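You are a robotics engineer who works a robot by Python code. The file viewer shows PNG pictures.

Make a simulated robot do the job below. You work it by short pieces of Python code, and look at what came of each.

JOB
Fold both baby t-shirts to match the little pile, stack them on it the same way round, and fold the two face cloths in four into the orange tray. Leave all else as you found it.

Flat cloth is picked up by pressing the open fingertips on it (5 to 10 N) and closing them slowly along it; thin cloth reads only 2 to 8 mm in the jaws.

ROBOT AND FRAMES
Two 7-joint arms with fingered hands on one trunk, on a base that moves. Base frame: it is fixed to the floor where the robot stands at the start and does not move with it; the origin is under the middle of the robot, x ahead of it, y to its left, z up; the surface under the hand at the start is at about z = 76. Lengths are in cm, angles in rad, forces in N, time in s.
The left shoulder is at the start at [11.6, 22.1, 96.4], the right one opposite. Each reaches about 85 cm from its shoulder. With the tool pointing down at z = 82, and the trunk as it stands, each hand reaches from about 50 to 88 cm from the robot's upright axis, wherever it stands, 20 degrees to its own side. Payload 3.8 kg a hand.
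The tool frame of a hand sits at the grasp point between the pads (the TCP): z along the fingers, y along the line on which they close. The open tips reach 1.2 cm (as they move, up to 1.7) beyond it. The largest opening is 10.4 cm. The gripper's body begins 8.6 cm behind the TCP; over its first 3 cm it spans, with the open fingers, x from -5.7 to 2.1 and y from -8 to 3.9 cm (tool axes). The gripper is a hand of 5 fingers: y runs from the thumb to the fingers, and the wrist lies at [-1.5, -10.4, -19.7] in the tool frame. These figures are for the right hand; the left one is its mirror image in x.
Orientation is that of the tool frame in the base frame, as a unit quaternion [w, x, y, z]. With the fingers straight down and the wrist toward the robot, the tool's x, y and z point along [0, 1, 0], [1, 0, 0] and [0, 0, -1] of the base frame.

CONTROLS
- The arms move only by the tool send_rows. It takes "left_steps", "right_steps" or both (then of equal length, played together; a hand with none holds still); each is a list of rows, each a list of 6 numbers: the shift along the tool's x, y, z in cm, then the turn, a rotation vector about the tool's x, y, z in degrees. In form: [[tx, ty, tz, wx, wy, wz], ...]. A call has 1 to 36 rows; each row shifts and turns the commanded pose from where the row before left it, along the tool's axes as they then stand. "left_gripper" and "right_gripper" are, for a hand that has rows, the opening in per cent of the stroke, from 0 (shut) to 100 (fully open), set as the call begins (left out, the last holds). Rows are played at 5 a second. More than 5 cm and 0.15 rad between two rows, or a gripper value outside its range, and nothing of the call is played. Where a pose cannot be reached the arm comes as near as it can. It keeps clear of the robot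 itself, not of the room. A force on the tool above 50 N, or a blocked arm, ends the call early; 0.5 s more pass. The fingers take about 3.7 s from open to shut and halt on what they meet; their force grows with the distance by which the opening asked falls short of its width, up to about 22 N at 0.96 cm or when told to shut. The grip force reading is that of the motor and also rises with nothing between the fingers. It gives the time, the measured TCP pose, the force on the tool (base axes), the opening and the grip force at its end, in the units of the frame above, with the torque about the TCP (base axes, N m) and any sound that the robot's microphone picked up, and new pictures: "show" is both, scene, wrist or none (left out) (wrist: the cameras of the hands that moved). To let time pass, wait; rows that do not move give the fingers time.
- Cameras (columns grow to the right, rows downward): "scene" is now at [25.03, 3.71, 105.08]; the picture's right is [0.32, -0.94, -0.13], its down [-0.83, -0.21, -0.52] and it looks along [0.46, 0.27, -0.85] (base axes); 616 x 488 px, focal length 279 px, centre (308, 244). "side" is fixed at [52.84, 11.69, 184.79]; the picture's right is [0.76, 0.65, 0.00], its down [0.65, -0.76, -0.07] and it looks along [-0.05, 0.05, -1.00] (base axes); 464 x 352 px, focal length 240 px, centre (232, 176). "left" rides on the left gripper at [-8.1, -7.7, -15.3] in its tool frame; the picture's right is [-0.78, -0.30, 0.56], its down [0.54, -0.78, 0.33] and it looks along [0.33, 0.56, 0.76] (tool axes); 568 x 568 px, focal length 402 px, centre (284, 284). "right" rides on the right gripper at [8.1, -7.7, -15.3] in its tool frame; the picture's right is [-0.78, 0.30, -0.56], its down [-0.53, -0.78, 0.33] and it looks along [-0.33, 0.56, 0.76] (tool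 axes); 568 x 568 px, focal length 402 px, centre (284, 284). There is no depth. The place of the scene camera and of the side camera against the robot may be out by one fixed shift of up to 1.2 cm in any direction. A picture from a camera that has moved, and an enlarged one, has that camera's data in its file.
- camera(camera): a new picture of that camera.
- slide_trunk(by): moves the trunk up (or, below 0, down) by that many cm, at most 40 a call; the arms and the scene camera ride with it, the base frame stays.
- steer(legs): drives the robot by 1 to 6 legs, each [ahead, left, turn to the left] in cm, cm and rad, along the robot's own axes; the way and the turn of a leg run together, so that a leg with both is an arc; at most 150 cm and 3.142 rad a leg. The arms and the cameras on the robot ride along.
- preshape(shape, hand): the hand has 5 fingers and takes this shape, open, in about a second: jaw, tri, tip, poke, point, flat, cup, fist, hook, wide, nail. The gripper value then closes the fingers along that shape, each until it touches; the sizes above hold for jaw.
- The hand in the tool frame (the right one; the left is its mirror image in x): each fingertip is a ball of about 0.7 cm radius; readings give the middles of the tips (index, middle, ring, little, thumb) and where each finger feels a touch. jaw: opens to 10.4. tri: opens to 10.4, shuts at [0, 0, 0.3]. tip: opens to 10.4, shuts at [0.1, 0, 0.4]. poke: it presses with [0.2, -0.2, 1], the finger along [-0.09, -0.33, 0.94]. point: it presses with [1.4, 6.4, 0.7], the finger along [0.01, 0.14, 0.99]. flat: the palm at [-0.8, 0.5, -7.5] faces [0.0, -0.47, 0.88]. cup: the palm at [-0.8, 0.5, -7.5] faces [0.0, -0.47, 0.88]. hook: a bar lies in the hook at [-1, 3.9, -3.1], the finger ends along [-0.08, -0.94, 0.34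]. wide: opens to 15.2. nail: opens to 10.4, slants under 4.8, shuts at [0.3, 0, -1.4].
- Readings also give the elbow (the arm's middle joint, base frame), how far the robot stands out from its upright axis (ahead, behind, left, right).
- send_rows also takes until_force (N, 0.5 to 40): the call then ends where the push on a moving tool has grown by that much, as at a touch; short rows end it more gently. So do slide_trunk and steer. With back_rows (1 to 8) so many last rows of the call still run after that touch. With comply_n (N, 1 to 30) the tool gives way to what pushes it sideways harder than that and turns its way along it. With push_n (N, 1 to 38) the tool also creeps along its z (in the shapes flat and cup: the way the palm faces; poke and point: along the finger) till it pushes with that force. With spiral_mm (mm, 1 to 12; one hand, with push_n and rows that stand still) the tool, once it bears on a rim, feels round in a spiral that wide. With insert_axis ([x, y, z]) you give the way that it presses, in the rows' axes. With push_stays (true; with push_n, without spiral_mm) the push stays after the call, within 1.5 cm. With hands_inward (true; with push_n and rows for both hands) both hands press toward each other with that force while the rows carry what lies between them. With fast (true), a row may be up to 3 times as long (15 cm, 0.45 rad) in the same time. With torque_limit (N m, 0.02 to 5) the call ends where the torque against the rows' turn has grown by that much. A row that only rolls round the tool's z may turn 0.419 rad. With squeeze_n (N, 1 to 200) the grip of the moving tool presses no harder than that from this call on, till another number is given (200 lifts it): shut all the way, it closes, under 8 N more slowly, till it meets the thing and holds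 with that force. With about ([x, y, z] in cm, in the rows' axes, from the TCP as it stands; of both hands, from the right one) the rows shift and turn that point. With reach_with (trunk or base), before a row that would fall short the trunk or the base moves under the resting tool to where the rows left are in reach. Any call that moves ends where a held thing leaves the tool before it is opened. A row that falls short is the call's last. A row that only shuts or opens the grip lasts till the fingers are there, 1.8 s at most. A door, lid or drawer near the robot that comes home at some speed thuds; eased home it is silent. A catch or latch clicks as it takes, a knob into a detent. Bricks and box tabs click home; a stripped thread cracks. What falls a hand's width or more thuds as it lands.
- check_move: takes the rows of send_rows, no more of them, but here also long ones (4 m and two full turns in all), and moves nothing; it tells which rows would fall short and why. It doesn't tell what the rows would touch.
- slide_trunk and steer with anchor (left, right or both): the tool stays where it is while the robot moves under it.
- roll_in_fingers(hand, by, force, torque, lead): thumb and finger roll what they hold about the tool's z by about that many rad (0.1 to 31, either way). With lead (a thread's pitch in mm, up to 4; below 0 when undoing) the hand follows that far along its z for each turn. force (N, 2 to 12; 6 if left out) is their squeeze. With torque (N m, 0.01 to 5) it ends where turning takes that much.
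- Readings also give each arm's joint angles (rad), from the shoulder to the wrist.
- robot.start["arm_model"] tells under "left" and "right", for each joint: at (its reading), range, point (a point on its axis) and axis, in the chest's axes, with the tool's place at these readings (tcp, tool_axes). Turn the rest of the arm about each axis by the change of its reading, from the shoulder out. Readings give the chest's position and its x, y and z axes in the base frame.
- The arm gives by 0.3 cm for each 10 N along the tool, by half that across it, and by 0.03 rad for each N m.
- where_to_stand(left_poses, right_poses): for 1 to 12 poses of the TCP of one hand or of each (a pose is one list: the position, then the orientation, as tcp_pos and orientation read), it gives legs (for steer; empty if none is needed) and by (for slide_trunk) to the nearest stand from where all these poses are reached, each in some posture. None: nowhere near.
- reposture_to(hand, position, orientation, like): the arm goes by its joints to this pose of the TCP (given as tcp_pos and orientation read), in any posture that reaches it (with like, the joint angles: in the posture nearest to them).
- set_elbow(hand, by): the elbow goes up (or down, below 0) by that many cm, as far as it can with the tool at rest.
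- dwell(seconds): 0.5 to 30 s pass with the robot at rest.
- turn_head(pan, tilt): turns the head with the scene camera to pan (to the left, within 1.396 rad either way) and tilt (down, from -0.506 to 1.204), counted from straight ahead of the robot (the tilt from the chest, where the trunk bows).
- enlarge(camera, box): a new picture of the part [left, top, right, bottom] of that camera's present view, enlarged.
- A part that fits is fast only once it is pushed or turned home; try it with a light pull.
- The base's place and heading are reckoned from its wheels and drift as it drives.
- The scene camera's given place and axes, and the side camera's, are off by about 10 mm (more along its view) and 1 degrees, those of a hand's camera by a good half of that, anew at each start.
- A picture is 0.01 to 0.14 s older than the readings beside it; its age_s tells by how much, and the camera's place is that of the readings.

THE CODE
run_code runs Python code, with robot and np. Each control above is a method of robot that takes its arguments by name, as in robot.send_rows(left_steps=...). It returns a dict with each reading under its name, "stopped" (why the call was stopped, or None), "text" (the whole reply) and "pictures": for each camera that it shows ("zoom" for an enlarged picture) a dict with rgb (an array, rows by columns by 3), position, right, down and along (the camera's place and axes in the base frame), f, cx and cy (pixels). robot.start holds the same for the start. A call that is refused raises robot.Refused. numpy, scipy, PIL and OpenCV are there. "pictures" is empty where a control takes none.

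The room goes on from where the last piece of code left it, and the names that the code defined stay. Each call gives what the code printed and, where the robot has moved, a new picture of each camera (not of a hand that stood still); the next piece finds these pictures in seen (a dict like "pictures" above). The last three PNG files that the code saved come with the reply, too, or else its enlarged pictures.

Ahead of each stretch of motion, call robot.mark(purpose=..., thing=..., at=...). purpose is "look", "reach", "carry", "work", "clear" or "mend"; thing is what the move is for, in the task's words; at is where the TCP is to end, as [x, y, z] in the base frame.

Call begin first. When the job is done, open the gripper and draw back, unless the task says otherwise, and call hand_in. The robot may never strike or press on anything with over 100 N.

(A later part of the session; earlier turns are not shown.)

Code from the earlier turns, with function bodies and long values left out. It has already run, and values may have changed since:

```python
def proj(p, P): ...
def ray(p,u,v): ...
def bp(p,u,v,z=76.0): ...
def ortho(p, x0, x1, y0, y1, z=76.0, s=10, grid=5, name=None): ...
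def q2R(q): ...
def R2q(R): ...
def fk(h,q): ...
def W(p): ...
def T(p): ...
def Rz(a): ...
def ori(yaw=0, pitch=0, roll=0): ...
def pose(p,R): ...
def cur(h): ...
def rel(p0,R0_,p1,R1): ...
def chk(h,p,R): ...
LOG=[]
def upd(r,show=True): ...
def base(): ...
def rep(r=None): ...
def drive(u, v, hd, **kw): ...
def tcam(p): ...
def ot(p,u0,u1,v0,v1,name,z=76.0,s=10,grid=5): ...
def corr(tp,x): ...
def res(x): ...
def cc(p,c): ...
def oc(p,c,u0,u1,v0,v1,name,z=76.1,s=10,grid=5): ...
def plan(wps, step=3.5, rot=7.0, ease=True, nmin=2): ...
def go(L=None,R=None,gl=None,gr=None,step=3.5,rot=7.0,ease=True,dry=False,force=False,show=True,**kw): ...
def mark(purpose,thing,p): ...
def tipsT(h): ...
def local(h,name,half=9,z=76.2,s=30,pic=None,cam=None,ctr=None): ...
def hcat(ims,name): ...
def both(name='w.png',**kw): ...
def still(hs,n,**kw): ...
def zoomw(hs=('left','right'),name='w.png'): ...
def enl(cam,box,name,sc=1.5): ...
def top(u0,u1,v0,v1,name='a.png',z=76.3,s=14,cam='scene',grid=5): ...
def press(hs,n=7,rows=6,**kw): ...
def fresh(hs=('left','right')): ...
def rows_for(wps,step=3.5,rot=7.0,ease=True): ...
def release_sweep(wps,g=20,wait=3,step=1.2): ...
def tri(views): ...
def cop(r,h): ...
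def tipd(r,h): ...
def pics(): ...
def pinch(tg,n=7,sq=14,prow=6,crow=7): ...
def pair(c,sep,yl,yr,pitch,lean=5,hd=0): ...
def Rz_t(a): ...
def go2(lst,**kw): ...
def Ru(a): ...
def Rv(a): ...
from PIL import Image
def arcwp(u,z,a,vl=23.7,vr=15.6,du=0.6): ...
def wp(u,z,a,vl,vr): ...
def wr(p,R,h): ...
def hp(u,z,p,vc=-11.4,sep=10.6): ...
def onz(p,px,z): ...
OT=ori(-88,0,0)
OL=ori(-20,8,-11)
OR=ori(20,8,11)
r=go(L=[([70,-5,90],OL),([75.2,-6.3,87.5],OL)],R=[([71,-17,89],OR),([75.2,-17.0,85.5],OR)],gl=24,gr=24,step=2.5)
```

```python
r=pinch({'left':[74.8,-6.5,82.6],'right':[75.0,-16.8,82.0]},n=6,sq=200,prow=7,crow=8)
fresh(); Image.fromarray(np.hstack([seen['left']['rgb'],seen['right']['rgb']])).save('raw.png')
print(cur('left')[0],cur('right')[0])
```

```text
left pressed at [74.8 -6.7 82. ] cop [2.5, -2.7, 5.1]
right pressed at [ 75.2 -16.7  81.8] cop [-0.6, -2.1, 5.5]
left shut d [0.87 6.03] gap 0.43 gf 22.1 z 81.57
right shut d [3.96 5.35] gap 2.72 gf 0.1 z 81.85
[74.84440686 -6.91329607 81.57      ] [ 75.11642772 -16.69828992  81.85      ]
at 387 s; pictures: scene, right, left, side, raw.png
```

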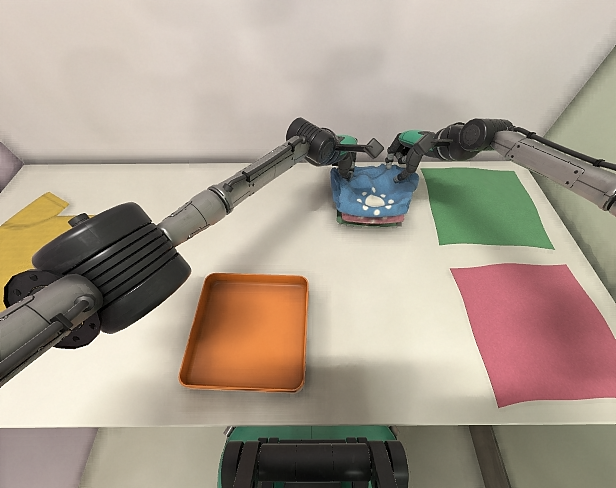

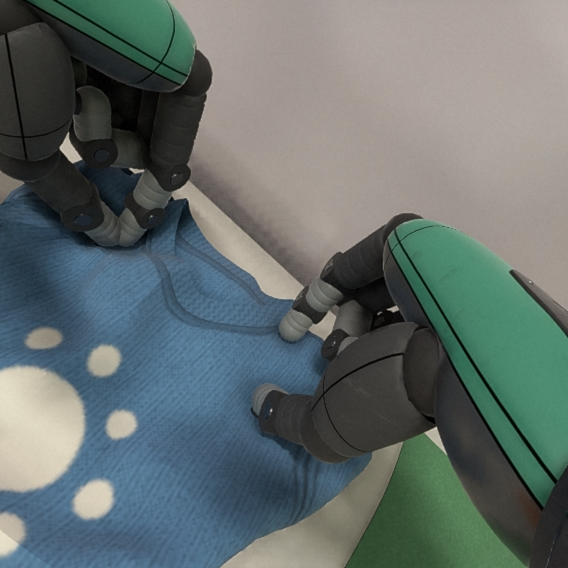

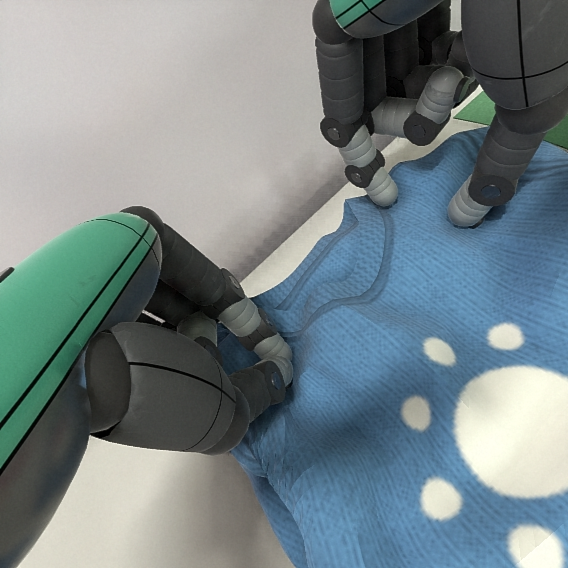

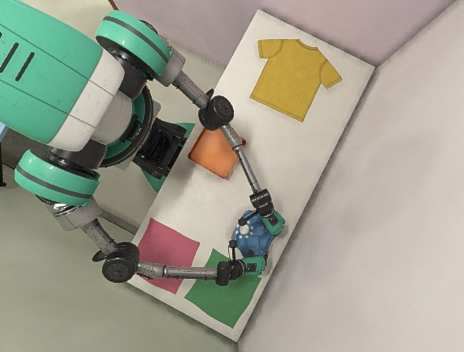

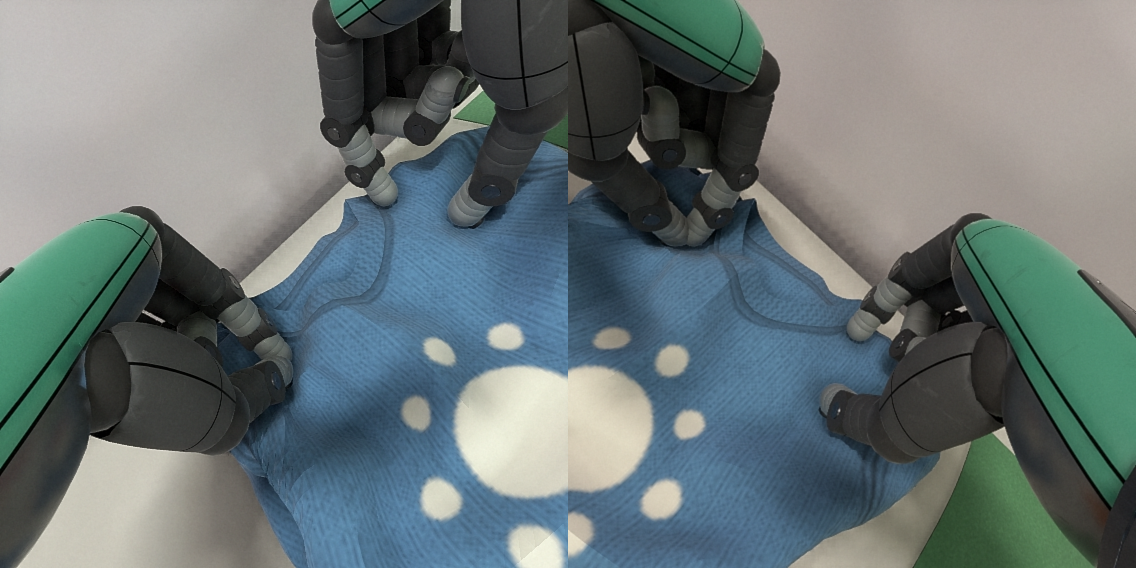

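```python
for r in LOG[-4:]:
    t=r['text'] if isinstance(r,dict) else str(r)
    print('\n'.join(l for l in t.split('\n') if not any(k in l for k in ['joint','elbow','chest','orientation','head','trunk','stands','robot x','moment'])))
    print('---')
```

```text
t: 377.0
left_tcp_pos: [74.38, 9.95, 82.54]
left_ft_force: [0.3, -0.4, 1.2]
left_finger_gap: 2.66
left_grasp_force: 0.2
left_shape: tip
left_fingertips: [[0.01, 1.97, 0.46], [0.84, -0.37, -4.79], [2.49, -0.73, -5.51], [3.68, -0.75, -6.03], [-0.06, -2.01, 0.3]]
right_tcp_pos: [76.95, -0.01, 82.08]
right_ft_force: [-0.2, 0.0, 0.4]
right_finger_gap: 2.77
right_grasp_force: 0.0
right_shape: tip
right_fingertips: [[0.02, 1.88, 0.4], [-0.93, -0.43, -4.7], [-2.53, -0.64, -5.63], [-3.69, -0.76, -6.15], [-0.07, -1.99, 0.24]]
stops so far: 1
---
t: 379.0
left_tcp_pos: [74.38, 9.74, 82.06]
left_ft_force: [0.2, -0.7, 2.3]
left_mean force: [-0.16, -0.21, 2.58]
left_finger_gap: 2.14
left_grasp_force: 1.1
left_shape: tip
left_fingertips: [[-0.09, 1.37, 0.3], [0.77, -0.36, -5.3], [2.47, -0.74, -5.94], [3.63, -0.82, -6.59], [-0.12, -1.53, 0.21]]
right_tcp_pos: [77.0, 0.05, 81.85]
right_ft_force: [0.2, -1.1, 6.5]
right_mean force: [0.08, -0.65, 4.34]
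right_finger_gap: 2.65
right_grasp_force: 0.0
right_shape: tip
right_fingertips: [[0.02, 1.88, 0.4], [-0.93, -0.43, -4.7], [-2.53, -0.64, -5.63], [-3.69, -0.76, -6.15], [-0.07, -1.99, 0.24]]
stops so far: 1
---
t: 380.2
left_tcp_pos: [74.41, 9.78, 81.98]
left_ft_force: [0.1, -0.8, 5.4]
left_mean force: [0.11, -0.9, 4.41]
left_finger_gap: 2.23
left_grasp_force: 0.1
left_shape: tip
left_fingertips: [[0.0, 1.61, 0.28], [0.8, -0.33, -4.9], [2.48, -0.7, -5.61], [3.57, -0.77, -6.27], [-0.12, -1.53, 0.21]]
right_tcp_pos: [77.0, 0.07, 81.82]
right_ft_force: [0.8, -0.4, 5.6]
right_mean force: [0.47, -0.83, 5.95]
right_finger_gap: 2.86
right_grasp_force: 0.1
right_shape: tip
right_fingertips: [[0.02, 1.88, 0.4], [-0.93, -0.43, -4.7], [-2.53, -0.64, -5.63], [-3.69, -0.76, -6.15], [-0.01, -2.08, 0.31]]
stops so far: 1
---
t: 386.9
left_tcp_pos: [74.55, 9.58, 81.57]
left_ft_force: [-1.3, -0.7, 6.6]
left_mean force: [-1.04, -0.95, 6.17]
left_finger_gap: 0.43
left_grasp_force: 22.1
left_shape: tip
left_fingertips: [[-0.17, 0.44, 0.22], [0.79, -0.21, -5.9], [2.51, -0.48, -6.54], [3.71, -0.54, -7.01], [0.16, -0.36, 0.1]]
right_tcp_pos: [76.95, 0.09, 81.85]
right_ft_force: [1.6, -1.0, 5.4]
right_mean force: [0.89, -0.86, 6.23]
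right_finger_gap: 2.72
right_grasp_force: 0.1
right_shape: tip
right_fingertips: [[0.02, 1.88, 0.4], [-0.93, -0.43, -4.7], [-2.53, -0.64, -5.63], [-3.69, -0.76, -6.15], [-0.01, -2.08, 0.31]]
stops so far: 1
---
at 387 s; pictures: none, as the robot has not moved
```

```python
a=robot.enlarge(camera='right',box=[40,150,200,310])['pictures']['zoom']
b=robot.enlarge(camera='left',box=[200,280,360,440])['pictures']['zoom']
Image.fromarray(np.hstack([b['rgb'],a['rgb']])).save('e.png')
print(LOG[-1]['text'] if isinstance(LOG[-1],dict) else LOG[-1])
```

```text
t: 386.9
left_tcp_pos: [74.55, 9.58, 81.57]
left_orientation: [0.115, 0.75, 0.651, -0.025]
left_ft_force: [-1.3, -0.7, 6.6]
left_mean force: [-1.04, -0.95, 6.17]
left_moment: [0.08, 0.07, 0.03]
left_finger_gap: 0.43
left_grasp_force: 22.1
left_shape: tip
left_fingertips: [[-0.17, 0.44, 0.22], [0.79, -0.21, -5.9], [2.51, -0.48, -6.54], [3.71, -0.54, -7.01], [0.16, -0.36, 0.1]]
left_joint angles: [1.068, -0.038, -1.023, 0.738, 0.667, -0.658, 0.415]
left_elbow: [32.11, 28.11, 104.71]
right_tcp_pos: [76.95, 0.09, 81.85]
right_orientation: [-0.047, 0.47, 0.875, 0.108]
right_ft_force: [1.6, -1.0, 5.4]
right_mean force: [0.89, -0.86, 6.23]
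right_moment: [-0.05, 0.07, 0.03]
right_finger_gap: 2.72
right_grasp_force: 0.1
right_shape: tip
right_fingertips: [[0.02, 1.88, 0.4], [-0.93, -0.43, -4.7], [-2.53, -0.64, -5.63], [-3.69, -0.76, -6.15], [-0.01, -2.08, 0.31]]
right_joint angles: [1.112, 0.648, -1.239, 1.07, 1.429, -0.56, -0.054]
right_elbow: [41.21, -27.23, 107.41]
left joints allow a turn about the tool's z of: [0.175, -0.698]
right joints allow a turn about the tool's z of: [0.0, 0.0]
trunk travel left (down, up): [-27.1, 18.5]
robot x, y, heading: [8.21, 3.8, 0.218]
stands out: [71.0, 38.0, 34.0, 45.0]
chest position: [7.74, 3.73, 119.99]
chest axes: [[0.972, 0.217, -0.0899], [-0.2178, 0.976, 0.0], [0.0877, 0.0196, 0.996]]
head pan, tilt: [0.0, 0.901]
stops so far: 1
at 387 s; pictures: e.png
```

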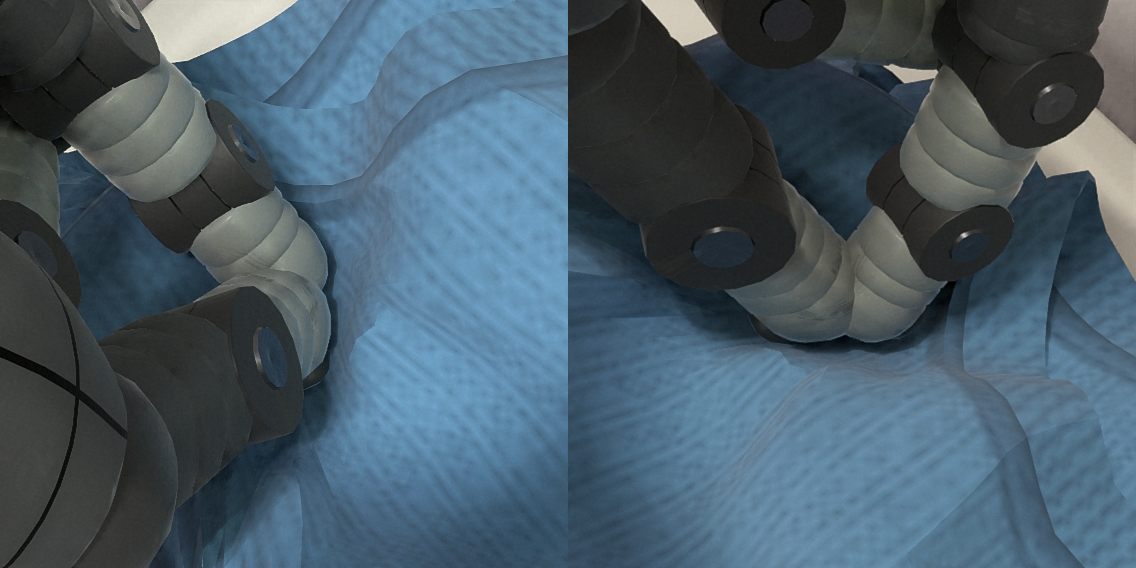

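```python
r=still(['right'],8,push_n=6,right_gripper=0)
print('right',tipd(r,'right'),r['right_finger_gap'],r['right_grasp_force'],cur('right')[0],r['t'])
fresh()
a=robot.enlarge(camera='right',box=[200,280,360,440])['pictures']['zoom']
b=robot.enlarge(camera='left',box=[340,130,500,290])['pictures']['zoom']
Image.fromarray(np.hstack([b['rgb'],a['rgb']])).save('e.png')
```

```text
right [3.93 5.3 ] 2.72 0.0 [ 75.14352379 -16.71459338  81.84      ] 388.7
at 389 s; pictures: scene, side, e.png
```

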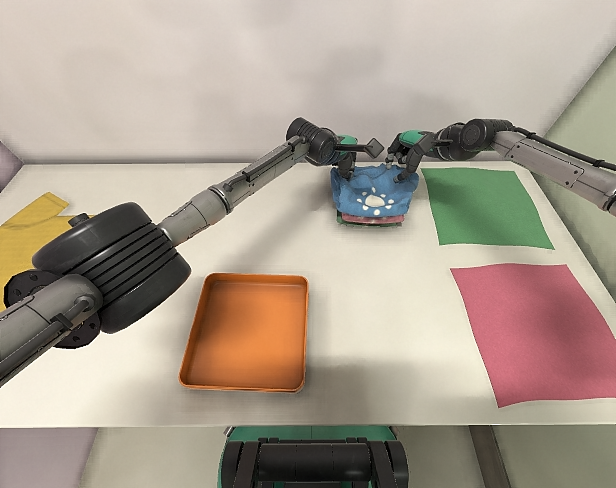

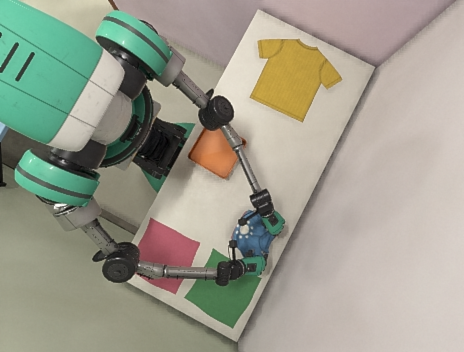

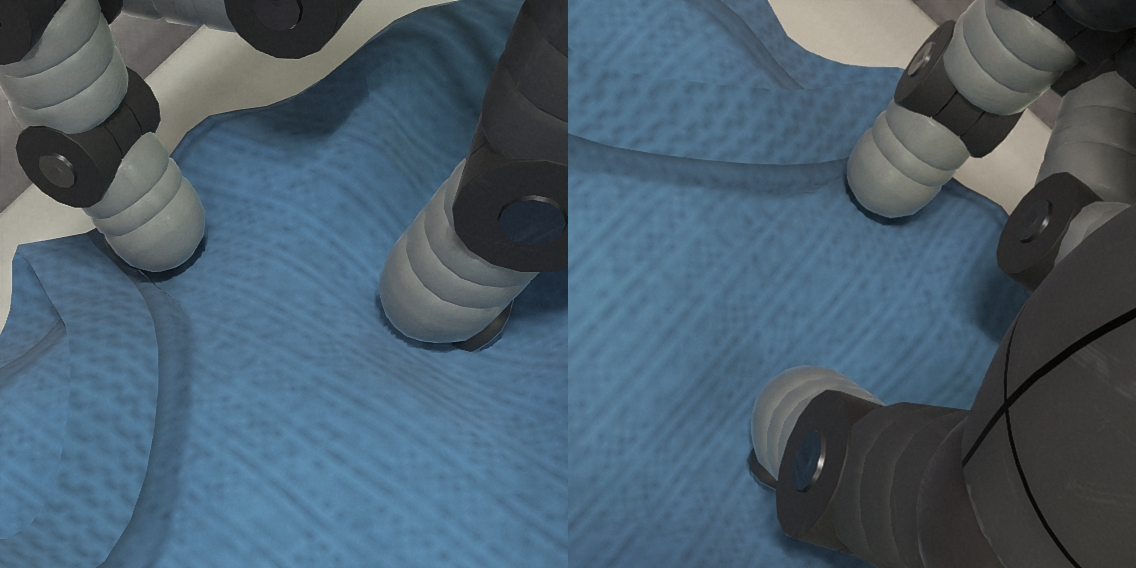

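```python
print(r['text']); print([k for k in r.keys()]); print(r['stopped'])
```

```text
t: 388.7
left_tcp_pos: [74.54, 9.59, 81.57]
left_orientation: [0.115, 0.75, 0.651, -0.025]
left_ft_force: [-0.4, -1.0, 6.0]
left_mean force: [-0.92, -1.07, 6.3]
left_moment: [0.08, 0.08, 0.02]
left_finger_gap: 0.43
left_grasp_force: 22.0
left_shape: tip
left_fingertips: [[-0.17, 0.44, 0.22], [0.79, -0.21, -5.9], [2.51, -0.48, -6.54], [3.71, -0.54, -7.01], [0.16, -0.36, 0.1]]
left_joint angles: [1.068, -0.038, -1.023, 0.738, 0.667, -0.658, 0.415]
left_elbow: [32.11, 28.11, 104.71]
right_tcp_pos: [76.98, 0.08, 81.84]
right_orientation: [-0.048, 0.47, 0.875, 0.108]
right_ft_force: [1.0, -1.2, 6.2]
right_mean force: [1.12, -0.81, 5.96]
right_moment: [-0.06, 0.07, 0.01]
right_finger_gap: 2.72
right_grasp_force: 0.0
right_shape: tip
right_fingertips: [[0.02, 1.88, 0.4], [-0.93, -0.43, -4.7], [-2.53, -0.64, -5.63], [-3.69, -0.76, -6.15], [-0.02, -2.05, 0.26]]
right_joint angles: [1.112, 0.646, -1.237, 1.066, 1.431, -0.562, -0.059]
right_elbow: [41.21, -27.23, 107.41]
right joints allow a turn about the tool's z of: [0.0, 0.0]
trunk travel left (down, up): [-27.1, 18.5]
robot x, y, heading: [8.21, 3.8, 0.218]
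stands out: [71.0, 39.0, 34.0, 45.0]
chest position: [7.71, 3.73, 119.98]
chest axes: [[0.9721, 0.217, -0.0897], [-0.2178, 0.976, -0.0001], [0.0875, 0.0196, 0.996]]
head pan, tilt: [0.0, 0.901]
stops so far: 1
['stopped', 'text', 't', 'left_tcp_pos', 'left_orientation', 'left_ft_force', 'left_mean force', 'left_moment', 'left_finger_gap', 'left_grasp_force', 'left_shape', 'left_fingertips', 'left_joint angles', 'left_elbow', 'right_tcp_pos', 'right_orientation', 'right_ft_force', 'right_mean force', 'right_moment', 'right_finger_gap', 'right_grasp_force', 'right_shape', 'right_fingertips', 'right_joint angles', 'right_elbow', "right joints allow a turn about the tool's z of", 'trunk travel left (down, up)', 'robot x, y, heading', 'stands out', 'chest position', 'chest axes', 'head pan, tilt', 'stops so far', 'pictures']
None
at 389 s; pictures: none, as the robot has not moved
```

```python
r=still(['right'],5,push_n=6,right_gripper=8)
print('right',tipd(r,'right'),r['right_finger_gap'],r['right_grasp_force'],cur('right')[0],r['t'])
print([l for l in r['text'].split('\n') if 'allow' in l or 'touch' in l])
```

```text
right [3.96 5.26] 2.95 0.1 [ 75.15764583 -16.69725648  81.8       ] 394.8
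["right joints allow a turn about the tool's z of: [0.0, 0.0]"]
at 395 s; pictures: scene, side
```

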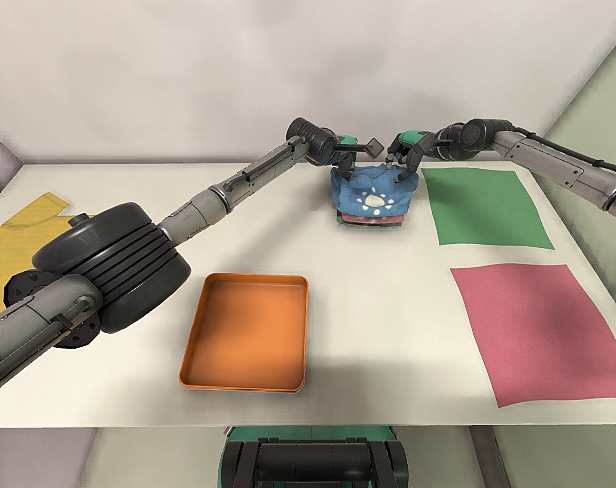

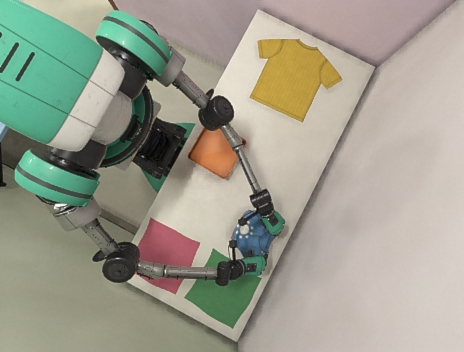

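```python
for row in ([0,0,0,0,0,8],[0,0,0,0,0,-8],[1,0,0,0,0,0],[-1,0,0,0,0,0],[0,1,0,0,0,0],[0,-1,0,0,0,0],[0,0,1,0,0,0],[0,0,-1,0,0,0],[0,0,0,0,0,0]):
    print(row,robot.check_move(right_steps=[row])['text'].split('\n')[0][:230])
z2=robot.enlarge(camera='side',box=[205,185,305,285])['pictures']['zoom']; Image.fromarray(z2['rgb']).resize((928,704)).save('e2.png')
z1=robot.enlarge(camera='scene',box=[310,105,470,215])['pictures']['zoom']; Image.fromarray(z1['rgb']).save('e.png')
```

```text
[0, 0, 0, 0, 0, 8] every row is in reach
[0, 0, 0, 0, 0, -8] every row is in reach
[1, 0, 0, 0, 0, 0] every row is in reach
[-1, 0, 0, 0, 0, 0] every row is in reach
[0, 1, 0, 0, 0, 0] every row is in reach
[0, -1, 0, 0, 0, 0] every row is in reach
[0, 0, 1, 0, 0, 0] every row is in reach
[0, 0, -1, 0, 0, 0] every row is in reach
[0, 0, 0, 0, 0, 0] every row is in reach
at 395 s; pictures: scene, side, e2.png, e.png
```

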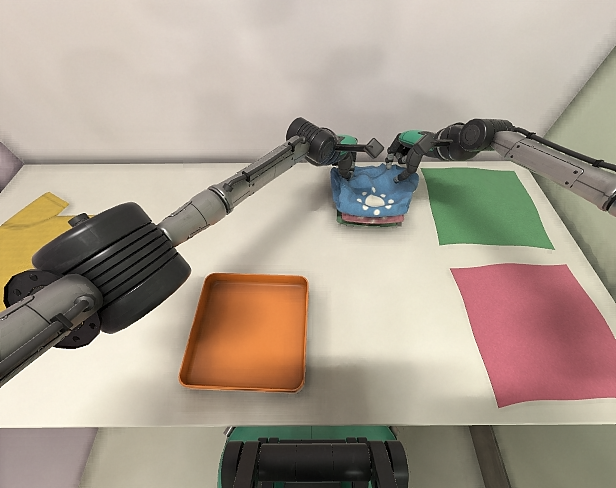

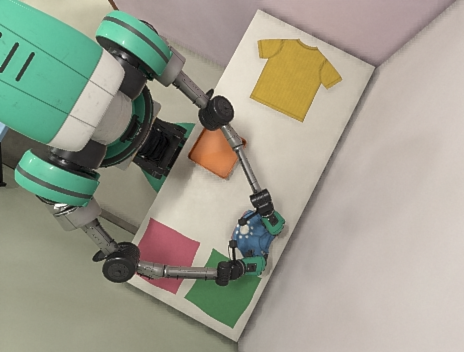

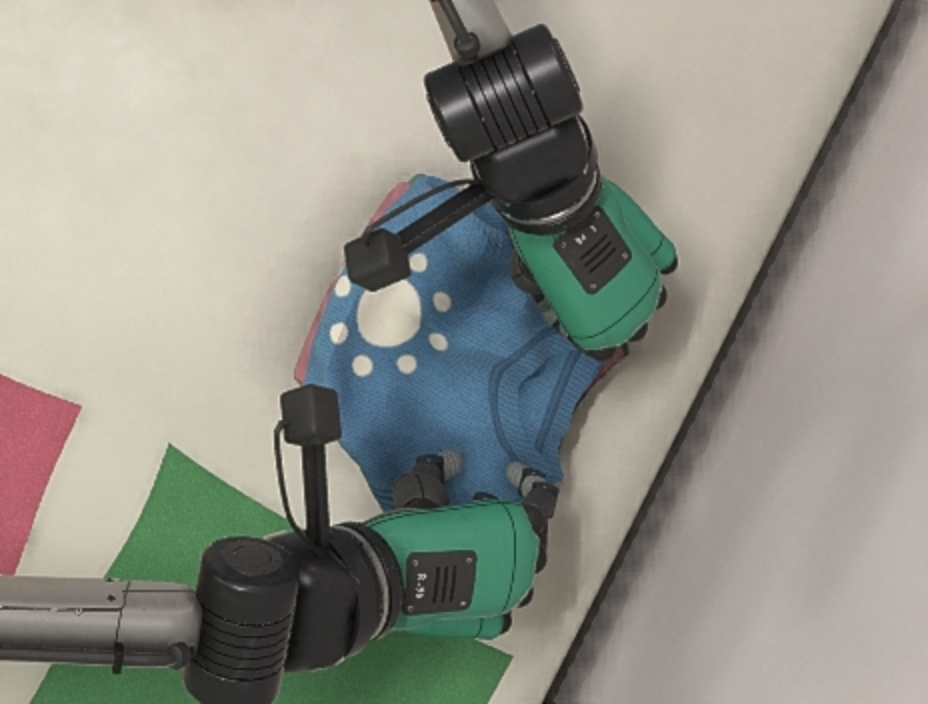

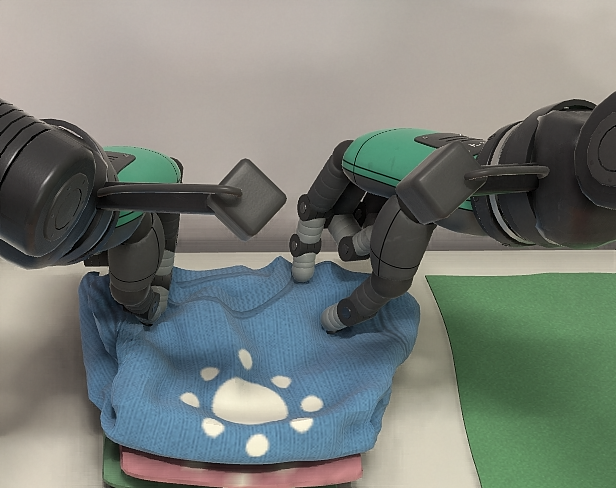

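```python
r=still(['right'],6,push_n=2.5,right_gripper=0)
print('right',tipd(r,'right'),r['right_finger_gap'],r['right_grasp_force'],cur('right')[0],r['t'],r['right_ft_force'],r['right_fingertips'])
print([l for l in r['text'].split('\n') if 'allow' in l or 'touch' in l])
fresh()
a=robot.enlarge(camera='right',box=[200,280,360,440])['pictures']['zoom']
b=robot.enlarge(camera='left',box=[340,130,500,290])['pictures']['zoom']
Image.fromarray(np.hstack([b['rgb'],a['rgb']])).save('e.png')
```

```text
right [3.95 5.27] 2.79 0.0 [ 75.1011577  -16.76660409  81.87      ] 401.2 [0.4, -0.4, 2.2] [[0.02, 1.88, 0.4], [-0.93, -0.43, -4.7], [-2.53, -0.64, -5.63], [-3.69, -0.76, -6.15], [-0.02, -2.07, 0.22]]
["right joints allow a turn about the tool's z of: [0.0, 0.0]"]
at 401 s; pictures: scene, side, e.png
```

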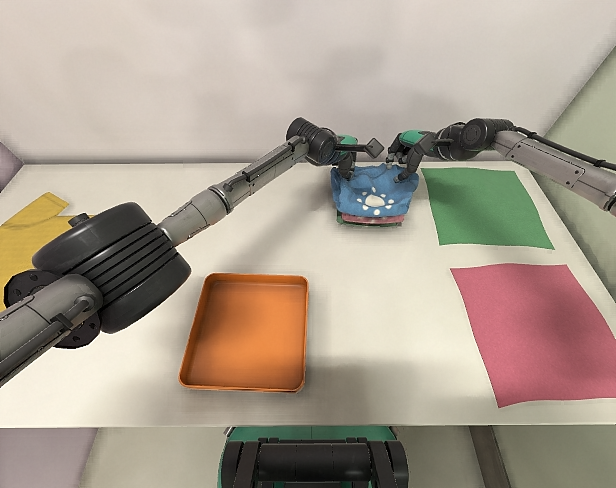

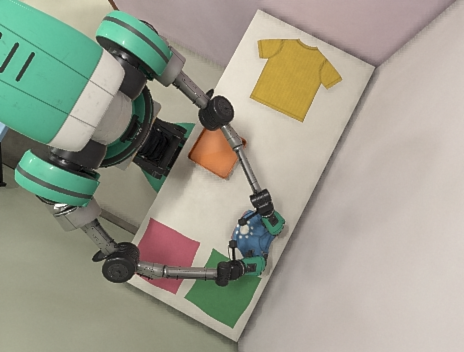

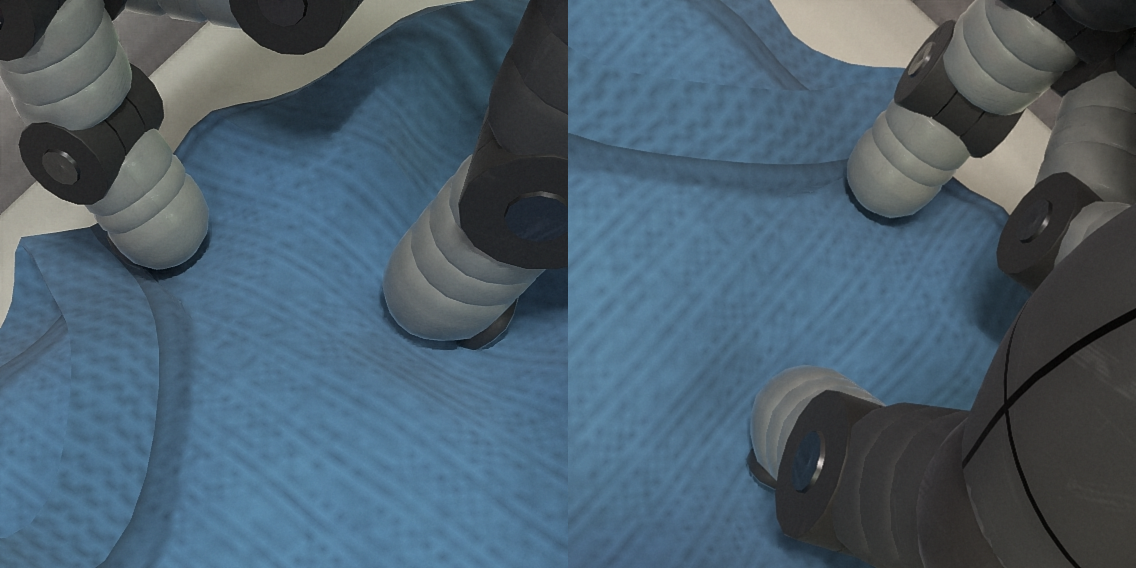

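```python
p,Rr=cur('right')
r=upd(robot.send_rows(right_steps=[[0,0,-0.15,0,0,0]]+[[0,0,0,0,0,0]]*7,right_gripper=0),False)
print('right',tipd(r,'right'),r['right_finger_gap'],r['right_grasp_force'],cur('right')[0],r['t'],r['right_ft_force'],r['right_fingertips'])
print([l for l in r['text'].split('\n') if 'allow' in l or 'touch' in l])
fresh()
a=robot.enlarge(camera='right',box=[200,280,360,440])['pictures']['zoom']
b=robot.enlarge(camera='left',box=[340,130,500,290])['pictures']['zoom']
Image.fromarray(np.hstack([b['rgb'],a['rgb']])).save('e.png')
```

```text
right [3.99 5.37] 2.83 0.1 [ 75.03387696 -16.79255217  81.9       ] 402.9 [0.3, 0.5, 1.2] [[0.02, 1.88, 0.4], [-0.93, -0.43, -4.7], [-2.53, -0.64, -5.63], [-3.69, -0.76, -6.15], [0.0, -2.11, 0.31]]
["right joints allow a turn about the tool's z of: [0.0, 0.0]"]
at 403 s; pictures: scene, side, e.png
```

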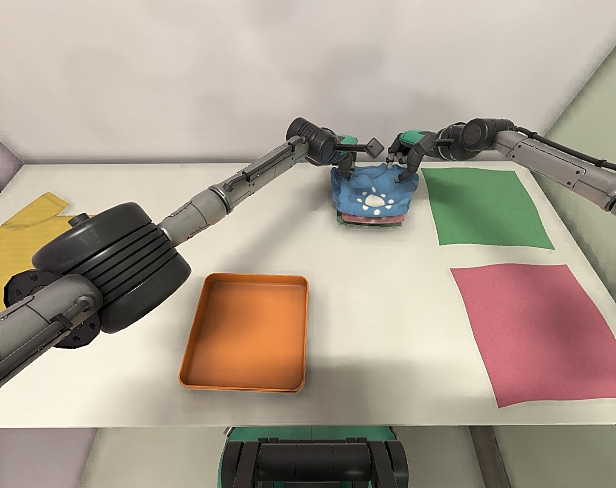

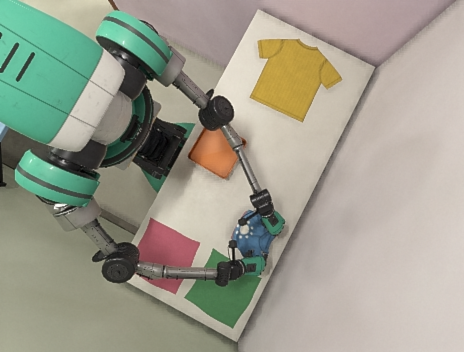

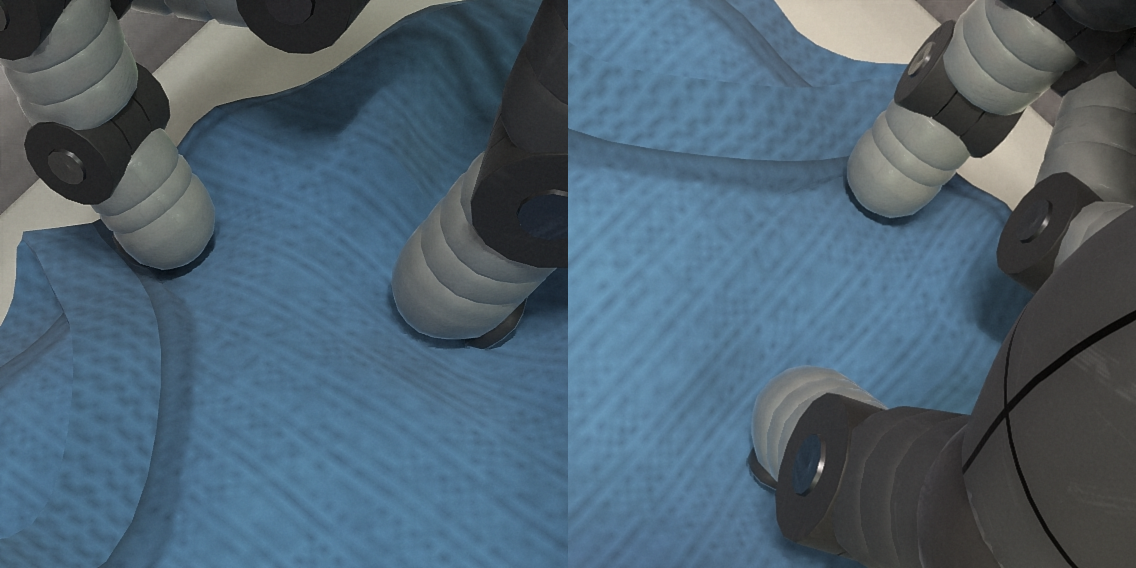

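```python
for i,r in enumerate(LOG):
    t=r['text'] if isinstance(r,dict) else str(r)
    ls=[l for l in t.split('\n') if 'allow' in l or 'touch' in l]
    if ls and i>len(LOG)-140:
        g=[l for l in t.split('\n') if 'gap' in l or 'grasp_force' in l]
        print(i,t.split('\n')[0],[x.replace("joints allow a turn about the tool's z of",'') for x in ls],[x.split(': ')[1] for x in g])
```

```text
]', 'right : [1.571, -0.524]'] ['0.0', '3.2', '0.0', '14.0']
56 t: 159.9 ['left : [0.873, -2.443]', 'right : [1.222, -3.665]'] ['2.66', '0.1', '2.39', '0.0']
57 t: 161.1 ['left : [0.698, -2.443]', 'right : [1.396, -3.665]'] ['2.66', '0.1', '2.39', '0.1']
58 t: 162.9 ['left : [0.698, -2.269]', 'right : [2.269, -3.491]'] ['2.32', '3.8', '2.63', '0.0']
59 t: 165.9 ['left : [0.698, -2.269]', 'right : [2.269, -3.491]'] ['0.68', '14.3', '0.0', '13.8']
60 t: 167.4 ['left : [0.698, -2.618]', 'right : [2.094, -3.665]'] ['0.68', '14.4', '0.0', '13.6']
61 t: 171.1 ['left : [1.047, -2.094]', 'right : [1.92, -1.047]'] ['0.68', '14.2', '0.0', '14.0']
62 t: 176.9 ['left : [0.524, -0.873]', 'right : [1.047, -1.396]'] ['0.68', '13.7', '0.0', '14.1']
63 t: 179.4 ['left : [0.524, -0.873]', 'right : [1.047, -1.571]'] ['0.68', '14.4', '0.0', '14.0']
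64 t: 182.9 ['left : [3.84, -1.745]', 'right : [1.571, -4.014]'] ['2.48', '0.0', '2.66', '0.1']
65 t: 185.3 ['left : [2.618, -2.793]', 'right : [1.745, -3.491]'] ['4.91', '0.0', '2.66', '0.0']
66 t: 186.5 ['left : [2.618, -2.967]', 'right : [1.92, -3.491]'] ['4.91', '0.1', '2.66', '0.1']
67 t: 191.2 ['left : [2.618, -2.967]'] ['0.0', '14.0', '2.66', '0.0']
68 t: 193.2 ['right : [1.92, -3.316]'] ['0.0', '13.8', '1.82', '1.4']
69 t: 195.3 ['right : [1.92, -3.316]'] ['0.0', '13.9', '0.79', '14.1']
70 t: 197.4 ['left : [3.142, -1.92]', 'right : [1.396, -4.014]'] ['0.0', '14.1', '0.74', '13.7']
71 t: 204.2 ['left : [3.491, -2.094]', 'right : [1.396, -4.363]'] ['0.0', '14.4', '0.74', '14.0']
72 t: 206.7 ['left : [3.316, -2.443]', 'right : [1.396, -4.363]'] ['0.0', '14.1', '0.72', '14.2']
73 t: 211.9 ['left : [1.047, -2.793]', 'right : [2.443, -2.967]'] ['7.13', '0.1', '7.07', '0.1']
74 t: 213.1 ['left : [1.047, -2.793]', 'right : [2.094, -3.142]'] ['7.13', '0.0', '7.07', '0.1']
75 t: 214.8 ['left : [1.047, -2.793]', 'right : [2.094, -3.142]'] ['7.27', '0.0', '7.67', '0.8']
76 t: 216.9 ['left : [0.524, -2.443]', 'right : [2.269, -3.142]'] ['4.19', '0.7', '4.39', '0.5']
77 t: 219.8 ['left : [0.524, -2.443]', 'right : [2.094, -3.142]'] ['9.13', '0.5', '7.25', '0.1']
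78 t: 224.1 ['left : [2.618, -3.142]', 'right : [2.443, -2.618]'] ['9.02', '0.0', '10.31', '0.2']
79 t: 225.8 ['left : [2.443, -2.967]', 'right : [2.443, -2.443]'] ['9.02', '0.1', '9.76', '0.0']
80 t: 227.7 ['left : [2.443, -2.967]', 'right : [2.443, -2.443]'] ['8.86', '0.0', '8.75', '0.0']
81 t: 232.8 ['left : [1.222, -0.698]', 'right : [1.571, -2.443]'] ['1.94', '0.0', '2.14', '0.0']
82 t: 233.9 ['left : [1.222, -0.698]', 'right : [1.571, -2.443]'] ['1.94', '0.0', '2.14', '0.1']
83 t: 235.6 ['left : [1.047, -0.698]', 'right : [1.92, -2.618]'] ['2.29', '0.1', '2.11', '0.2']
84 t: 238.8 ['left : [1.047, -0.698]', 'right : [1.92, -2.618]'] ['0.0', '14.1', '0.0', '13.8']
85 t: 240.2 ['left : [1.222, -0.873]', 'right : [1.396, -2.443]'] ['0.0', '14.2', '0.0', '14.3']
86 t: 245.1 ['left : [0.0, 0.0]', 'right : [0.873, -1.571]'] ['0.0', '14.2', '0.0', '14.2']
87 t: 247.1 ['left : [0.698, 0.0]', 'right : [0.524, -1.745]'] ['0.0', '14.1', '0.0', '13.8']
88 t: 250.4 ['left : [0.873, 0.0]', 'right : [0.698, -1.92]'] ['2.25', '0.1', '2.36', '0.0']
89 t: 252.4 ['left : [1.222, -2.094]', 'right : [0.873, -1.396]'] ['2.25', '0.0', '2.36', '0.2']
90 t: 253.6 ['left : [1.047, -1.92]', 'right : [0.873, -1.222]'] ['2.25', '0.1', '2.36', '0.0']
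91 t: 255.3 ['left : [1.047, -1.92]', 'right : [0.873, -1.222]'] ['2.02', '0.0', '2.03', '0.0']
92 t: 258.4 ['left : [1.047, -1.92]', 'right : [0.873, -1.222]'] ['0.0', '13.8', '0.0', '14.0']
93 t: 262.5 ['left : [1.396, -0.873]', 'right : [1.396, -2.094]'] ['0.0', '14.3', '0.0', '14.0']
94 t: 267.7 ['left : [1.222, -0.698]'] ['0.0', '14.4', '0.0', '14.2']
95 t: 271.5 ['left : [2.967, -2.618]', 'right : [2.269, -0.175]'] ['2.36', '0.1', '2.43', '0.0']
96 t: 274.0 ['left : [1.222, -3.316]', 'right : [2.094, -0.873]'] ['2.36', '0.0', '3.53', '0.1']
97 t: 275.4 ['left : [1.222, -3.316]'] ['2.36', '0.0', '3.53', '0.1']
98 t: 278.5 ['right : [1.92, -0.698]'] ['1.89', '0.1', '3.53', '0.1']
99 t: 280.4 ['left : [3.142, -1.571]', 'right : [1.92, -3.84]'] ['2.39', '0.2', '2.07', '0.1']
101 t: 285.4 ['left : [4.014, -1.396]', 'right : [1.222, -0.698]'] ['2.39', '0.1', '2.07', '0.1']
102 t: 286.7 ['left : [4.014, -1.745]', 'right : [1.222, -0.698]'] ['2.39', '4.7', '2.07', '0.1']
103 t: 288.2 ['left : [4.014, -1.745]', 'right : [1.396, -0.698]'] ['1.58', '0.8', '2.23', '0.1']
104 t: 291.4 ['left : [4.014, -1.745]', 'right : [1.396, -0.698]'] ['0.79', '14.1', '0.0', '13.6']
105 t: 292.5 ['left : [3.665, -1.222]', 'right : [1.92, -3.84]'] ['0.0', '4.8', '0.0', '13.9']
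106 t: 294.2 ['left : [3.84, -1.396]', 'right : [1.396, -0.524]'] ['2.66', '0.0', '0.0', '13.9']
107 t: 295.6 ['left : [0.524, -1.396]'] ['2.66', '0.1', '0.0', '13.6']
108 t: 296.6 ['left : [0.524, -1.396]'] ['2.93', '0.9', '0.0', '14.1']
109 t: 298.1 ['left : [0.524, -1.396]'] ['2.3', '0.5', '0.0', '14.5']
110 t: 299.9 ['left : [0.524, -1.396]'] ['1.19', '13.6', '0.0', '14.2']
111 t: 301.6 ['left : [3.84, -1.92]', 'right : [2.094, -3.665]'] ['0.22', '0.0', '0.0', '14.4']
112 t: 304.4 ['left : [0.524, -1.222]', 'right : [2.094, -0.524]'] ['2.99', '0.1', '0.0', '22.4']
113 t: 305.7 ['left : [0.873, -1.222]'] ['2.75', '5.5', '0.0', '21.8']
114 t: 306.5 ['left : [0.873, -1.222]'] ['2.56', '0.1', '0.0', '21.8']
115 t: 307.6 ['left : [0.873, -1.396]'] ['2.59', '0.1', '0.0', '22.0']
116 t: 310.6 ['left : [0.873, -1.396]'] ['0.0', '21.5', '0.0', '22.0']
117 t: 314.0 ['left : [3.665, -2.618]', 'right : [2.967, -2.094]'] ['0.0', '21.7', '0.0', '22.1']
118 t: 317.4 ['left : [0.873, -1.047]', 'right : [1.047, 0.0]'] ['0.0', '22.0', '0.0', '22.1']
119 t: 321.2 ['left : [1.222, -1.396]', 'right : [1.571, -0.524]'] ['2.11', '0.0', '2.11', '0.0']
120 t: 323.4 ['left : [3.491, -1.571]', 'right : [2.269, -0.524]'] ['2.45', '0.0', '2.48', '0.0']
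121 t: 324.6 ['left : [3.316, -1.92]', 'right : [2.443, -0.524]'] ['2.45', '0.0', '2.48', '0.1']
122 t: 326.3 ['left : [3.316, -1.92]', 'right : [2.618, -0.524]'] ['2.63', '0.1', '2.57', '0.1']
123 t: 329.5 ['left : [3.316, -1.92]', 'right : [2.618, -0.524]'] ['0.0', '22.3', '0.0', '22.1']
124 t: 331.8 ['left : [3.316, -1.396]', 'right : [2.443, -0.524]'] ['0.0', '22.1', '0.0', '22.0']
125 t: 334.3 ['left : [3.316, -2.443]', 'right : [2.443, -3.316]'] ['0.0', '22.3', '0.0', '22.2']
126 t: 338.0 ['left : [1.222, -1.745]', 'right : [2.269, -0.175]'] ['0.0', '21.2', '0.0', '21.8']
128 t: 347.9 ['left : [1.745, -2.094]', 'right : [2.793, -0.175]'] ['0.0', '21.8', '0.0', '21.6']
129 t: 350.4 ['left : [1.745, -2.094]', 'right : [2.793, -0.175]'] ['0.0', '22.0', '0.0', '22.0']
130 t: 354.1 ['left : [1.745, -2.618]', 'right : [3.142, -1.745]'] ['2.68', '0.0', '2.75', '0.1']
132 t: 359.1 ['left : [3.142, -2.094]'] ['3.01', '0.1', '2.75', '0.1']
133 t: 360.9 ['left : [3.142, -2.269]'] ['3.01', '0.1', '2.75', '0.1']
134 t: 363.6 ['left_touch: [[-0.17, 0.2, 0.4], -, -, -, [0.01, -0.13, 0.21]]', 'left : [3.142, -2.269]'] ['0.07', '10.0', '2.75', '0.0']
135 t: 366.8 ['left_touch: [[-0.1, 0.18, 0.36], -, -, -, [-0.02, -0.14, 0.09]]', 'left : [3.316, -0.524]'] ['0.07', '10.4', '2.75', '0.1']
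136 t: 371.7 ['left : [2.967, -2.793]'] ['2.66', '0.1', '2.75', '0.2']
138 t: 375.5 ['left : [0.524, -1.047]', 'right : [1.92, -0.698]'] ['2.66', '0.0', '2.75', '0.0']
139 t: 377.0 ['left : [0.175, -0.873]', 'right : [0.0, 0.0]'] ['2.66', '0.2', '2.77', '0.0']
140 t: 379.0 ['left : [0.175, -0.873]', 'right : [0.0, 0.0]'] ['2.14', '1.1', '2.65', '0.0']
141 t: 380.2 ['left : [0.175, -0.873]', 'right : [0.0, 0.0]'] ['2.23', '0.1', '2.86', '0.1']
142 t: 386.9 ['left : [0.175, -0.698]', 'right : [0.0, 0.0]'] ['0.43', '22.1', '2.72', '0.1']
143 t: 388.7 ['right : [0.0, 0.0]'] ['0.43', '22.0', '2.72', '0.0']
144 t: 394.8 ['right : [0.0, 0.0]'] ['0.43', '21.5', '2.95', '0.1']
145 t: 401.2 ['right : [0.0, 0.0]'] ['0.41', '21.9', '2.79', '0.0']
146 t: 402.9 ['right : [0.0, 0.0]'] ['0.41', '22.0', '2.83', '0.1']
at 403 s; pictures: none, as the robot has not moved
```

```python
r=upd(robot.send_rows(right_steps=[[0,0,-0.3,0,0,0]]+[[0,0,0,0,0,0]]*5,right_gripper=4),False)
print('right',tipd(r,'right'),r['right_finger_gap'],r['right_grasp_force'],cur('right')[0],r['t'],r['right_ft_force'],r['right_fingertips'])
print([l for l in r['text'].split('\n') if 'allow' in l or 'touch' in l])
fresh()
a=robot.enlarge(camera='right',box=[200,280,360,440])['pictures']['zoom']
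b=robot.enlarge(camera='left',box=[340,130,500,290])['pictures']['zoom']
Image.fromarray(np.hstack([b['rgb'],a['rgb']])).save('e.png')
```

```text
right [3.99 5.37] 2.57 0.0 [ 74.97624084 -16.91287705  82.16      ] 404.2 [-0.3, 0.3, -0.2] [[0.02, 1.88, 0.4], [-0.93, -0.43, -4.7], [-2.53, -0.64, -5.63], [-3.69, -0.76, -6.15], [0.0, -2.11, 0.31]]
["right joints allow a turn about the tool's z of: [0.0, 0.0]"]
at 404 s; pictures: scene, side, e.png
```

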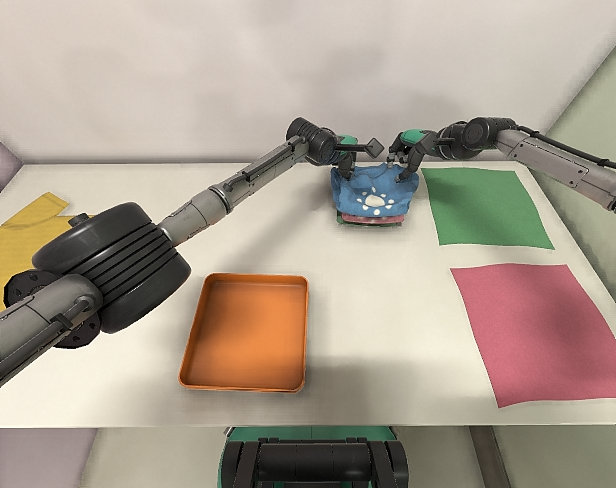

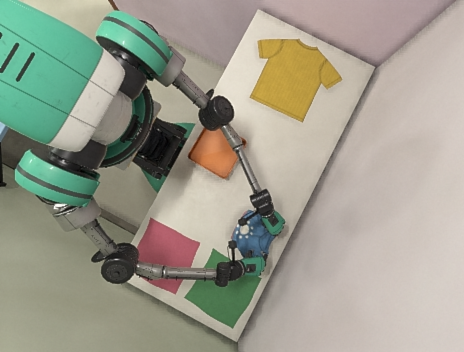

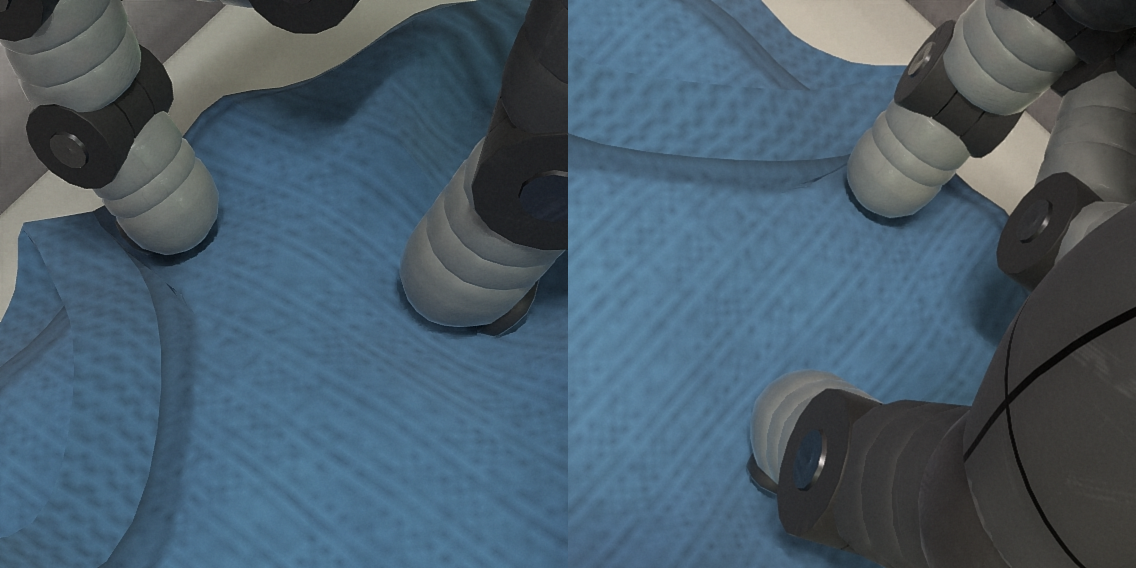

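```python
r=go(R=[([75,-17.0,84.3],ori(28,4,9))],gr=30,step=1.0,show=False)
print('right',tipd(r,'right'),r['right_finger_gap'],r['right_grasp_force'],cur('right')[0],r['t'],r['right_ft_force'],r['right_fingertips'],r['right_joint angles'])
print([l for l in r['text'].split('\n') if 'allow' in l or 'touch' in l])
```

```text
right [4.68 5.34] 3.4 0.1 [ 75.05213274 -16.94008767  84.29      ] 405.6 [0.2, 0.0, -0.8] [[0.11, 2.22, 0.47], [-0.93, -0.43, -4.7], [-2.53, -0.64, -5.63], [-3.69, -0.76, -6.15], [0.02, -2.45, 0.15]] [1.178, 0.607, -1.199, 0.991, 1.534, -0.754, -0.267]
["right joints allow a turn about the tool's z of: [1.745, -0.524]"]
at 406 s; pictures: scene, right, side
```

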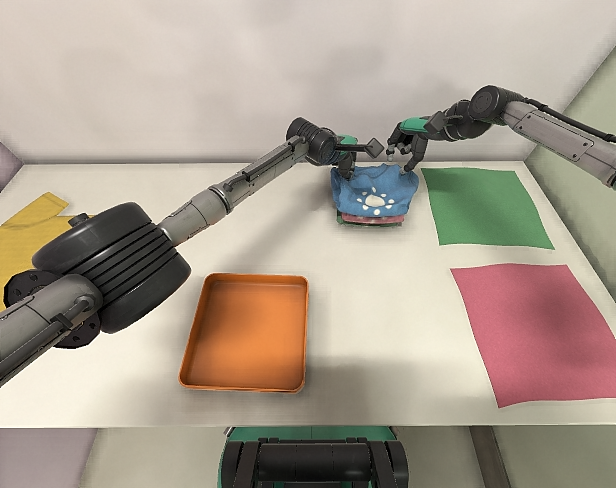

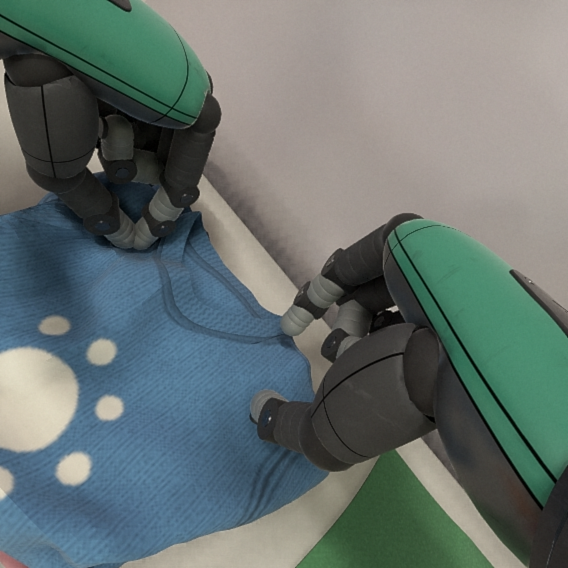

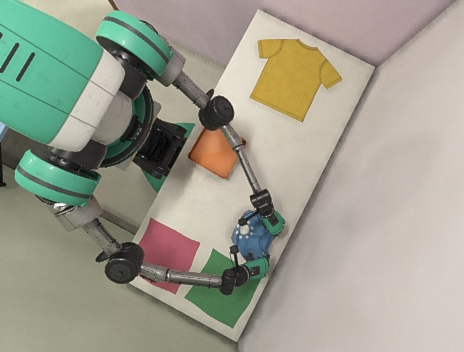

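```python
def allow(r): return [l.replace("joints allow a turn about the tool's z of",'') for l in r['text'].split('\n') if 'allow' in l or 'touch' in l]
r=go(R=[([74.7,-16.8,82.3],None)],gr=26,step=1.0,show=False); print(allow(r),r['right_ft_force'])
r=press(['right'],5,5); print(allow(r),r['right_ft_force'],cur('right')[0])
r=still(['right'],7,push_n=5,right_gripper=0)
print('right',tipd(r,'right'),r['right_finger_gap'],r['right_grasp_force'],cur('right')[0],r['t'],r['right_ft_force'],r['right_fingertips'],allow(r))
fresh()
a=robot.enlarge(camera='right',box=[200,280,360,440])['pictures']['zoom']
b=robot.enlarge(camera='left',box=[340,130,500,290])['pictures']['zoom']
Image.fromarray(np.hstack([b['rgb'],a['rgb']])).save('e.png')
```

```text
['right : [1.745, -0.349]'] [0.0, 0.0, -0.1]
['right : [1.745, -0.349]'] [0.3, -1.0, 3.5] [ 74.66853945 -16.63916213  81.66      ]
right [1.55 6.24] 0.0 22.2 [ 74.61974361 -16.62825497  81.63      ] 411.4 [-0.7, -1.0, 4.8] [[0.15, 0.19, 0.41], [-0.88, -0.26, -5.81], [-2.49, -0.41, -6.57], [-3.66, -0.62, -7.02], [0.02, -1.35, 0.27]] ['right : [1.745, -0.349]']
at 412 s; pictures: scene, right, side, e.png
```

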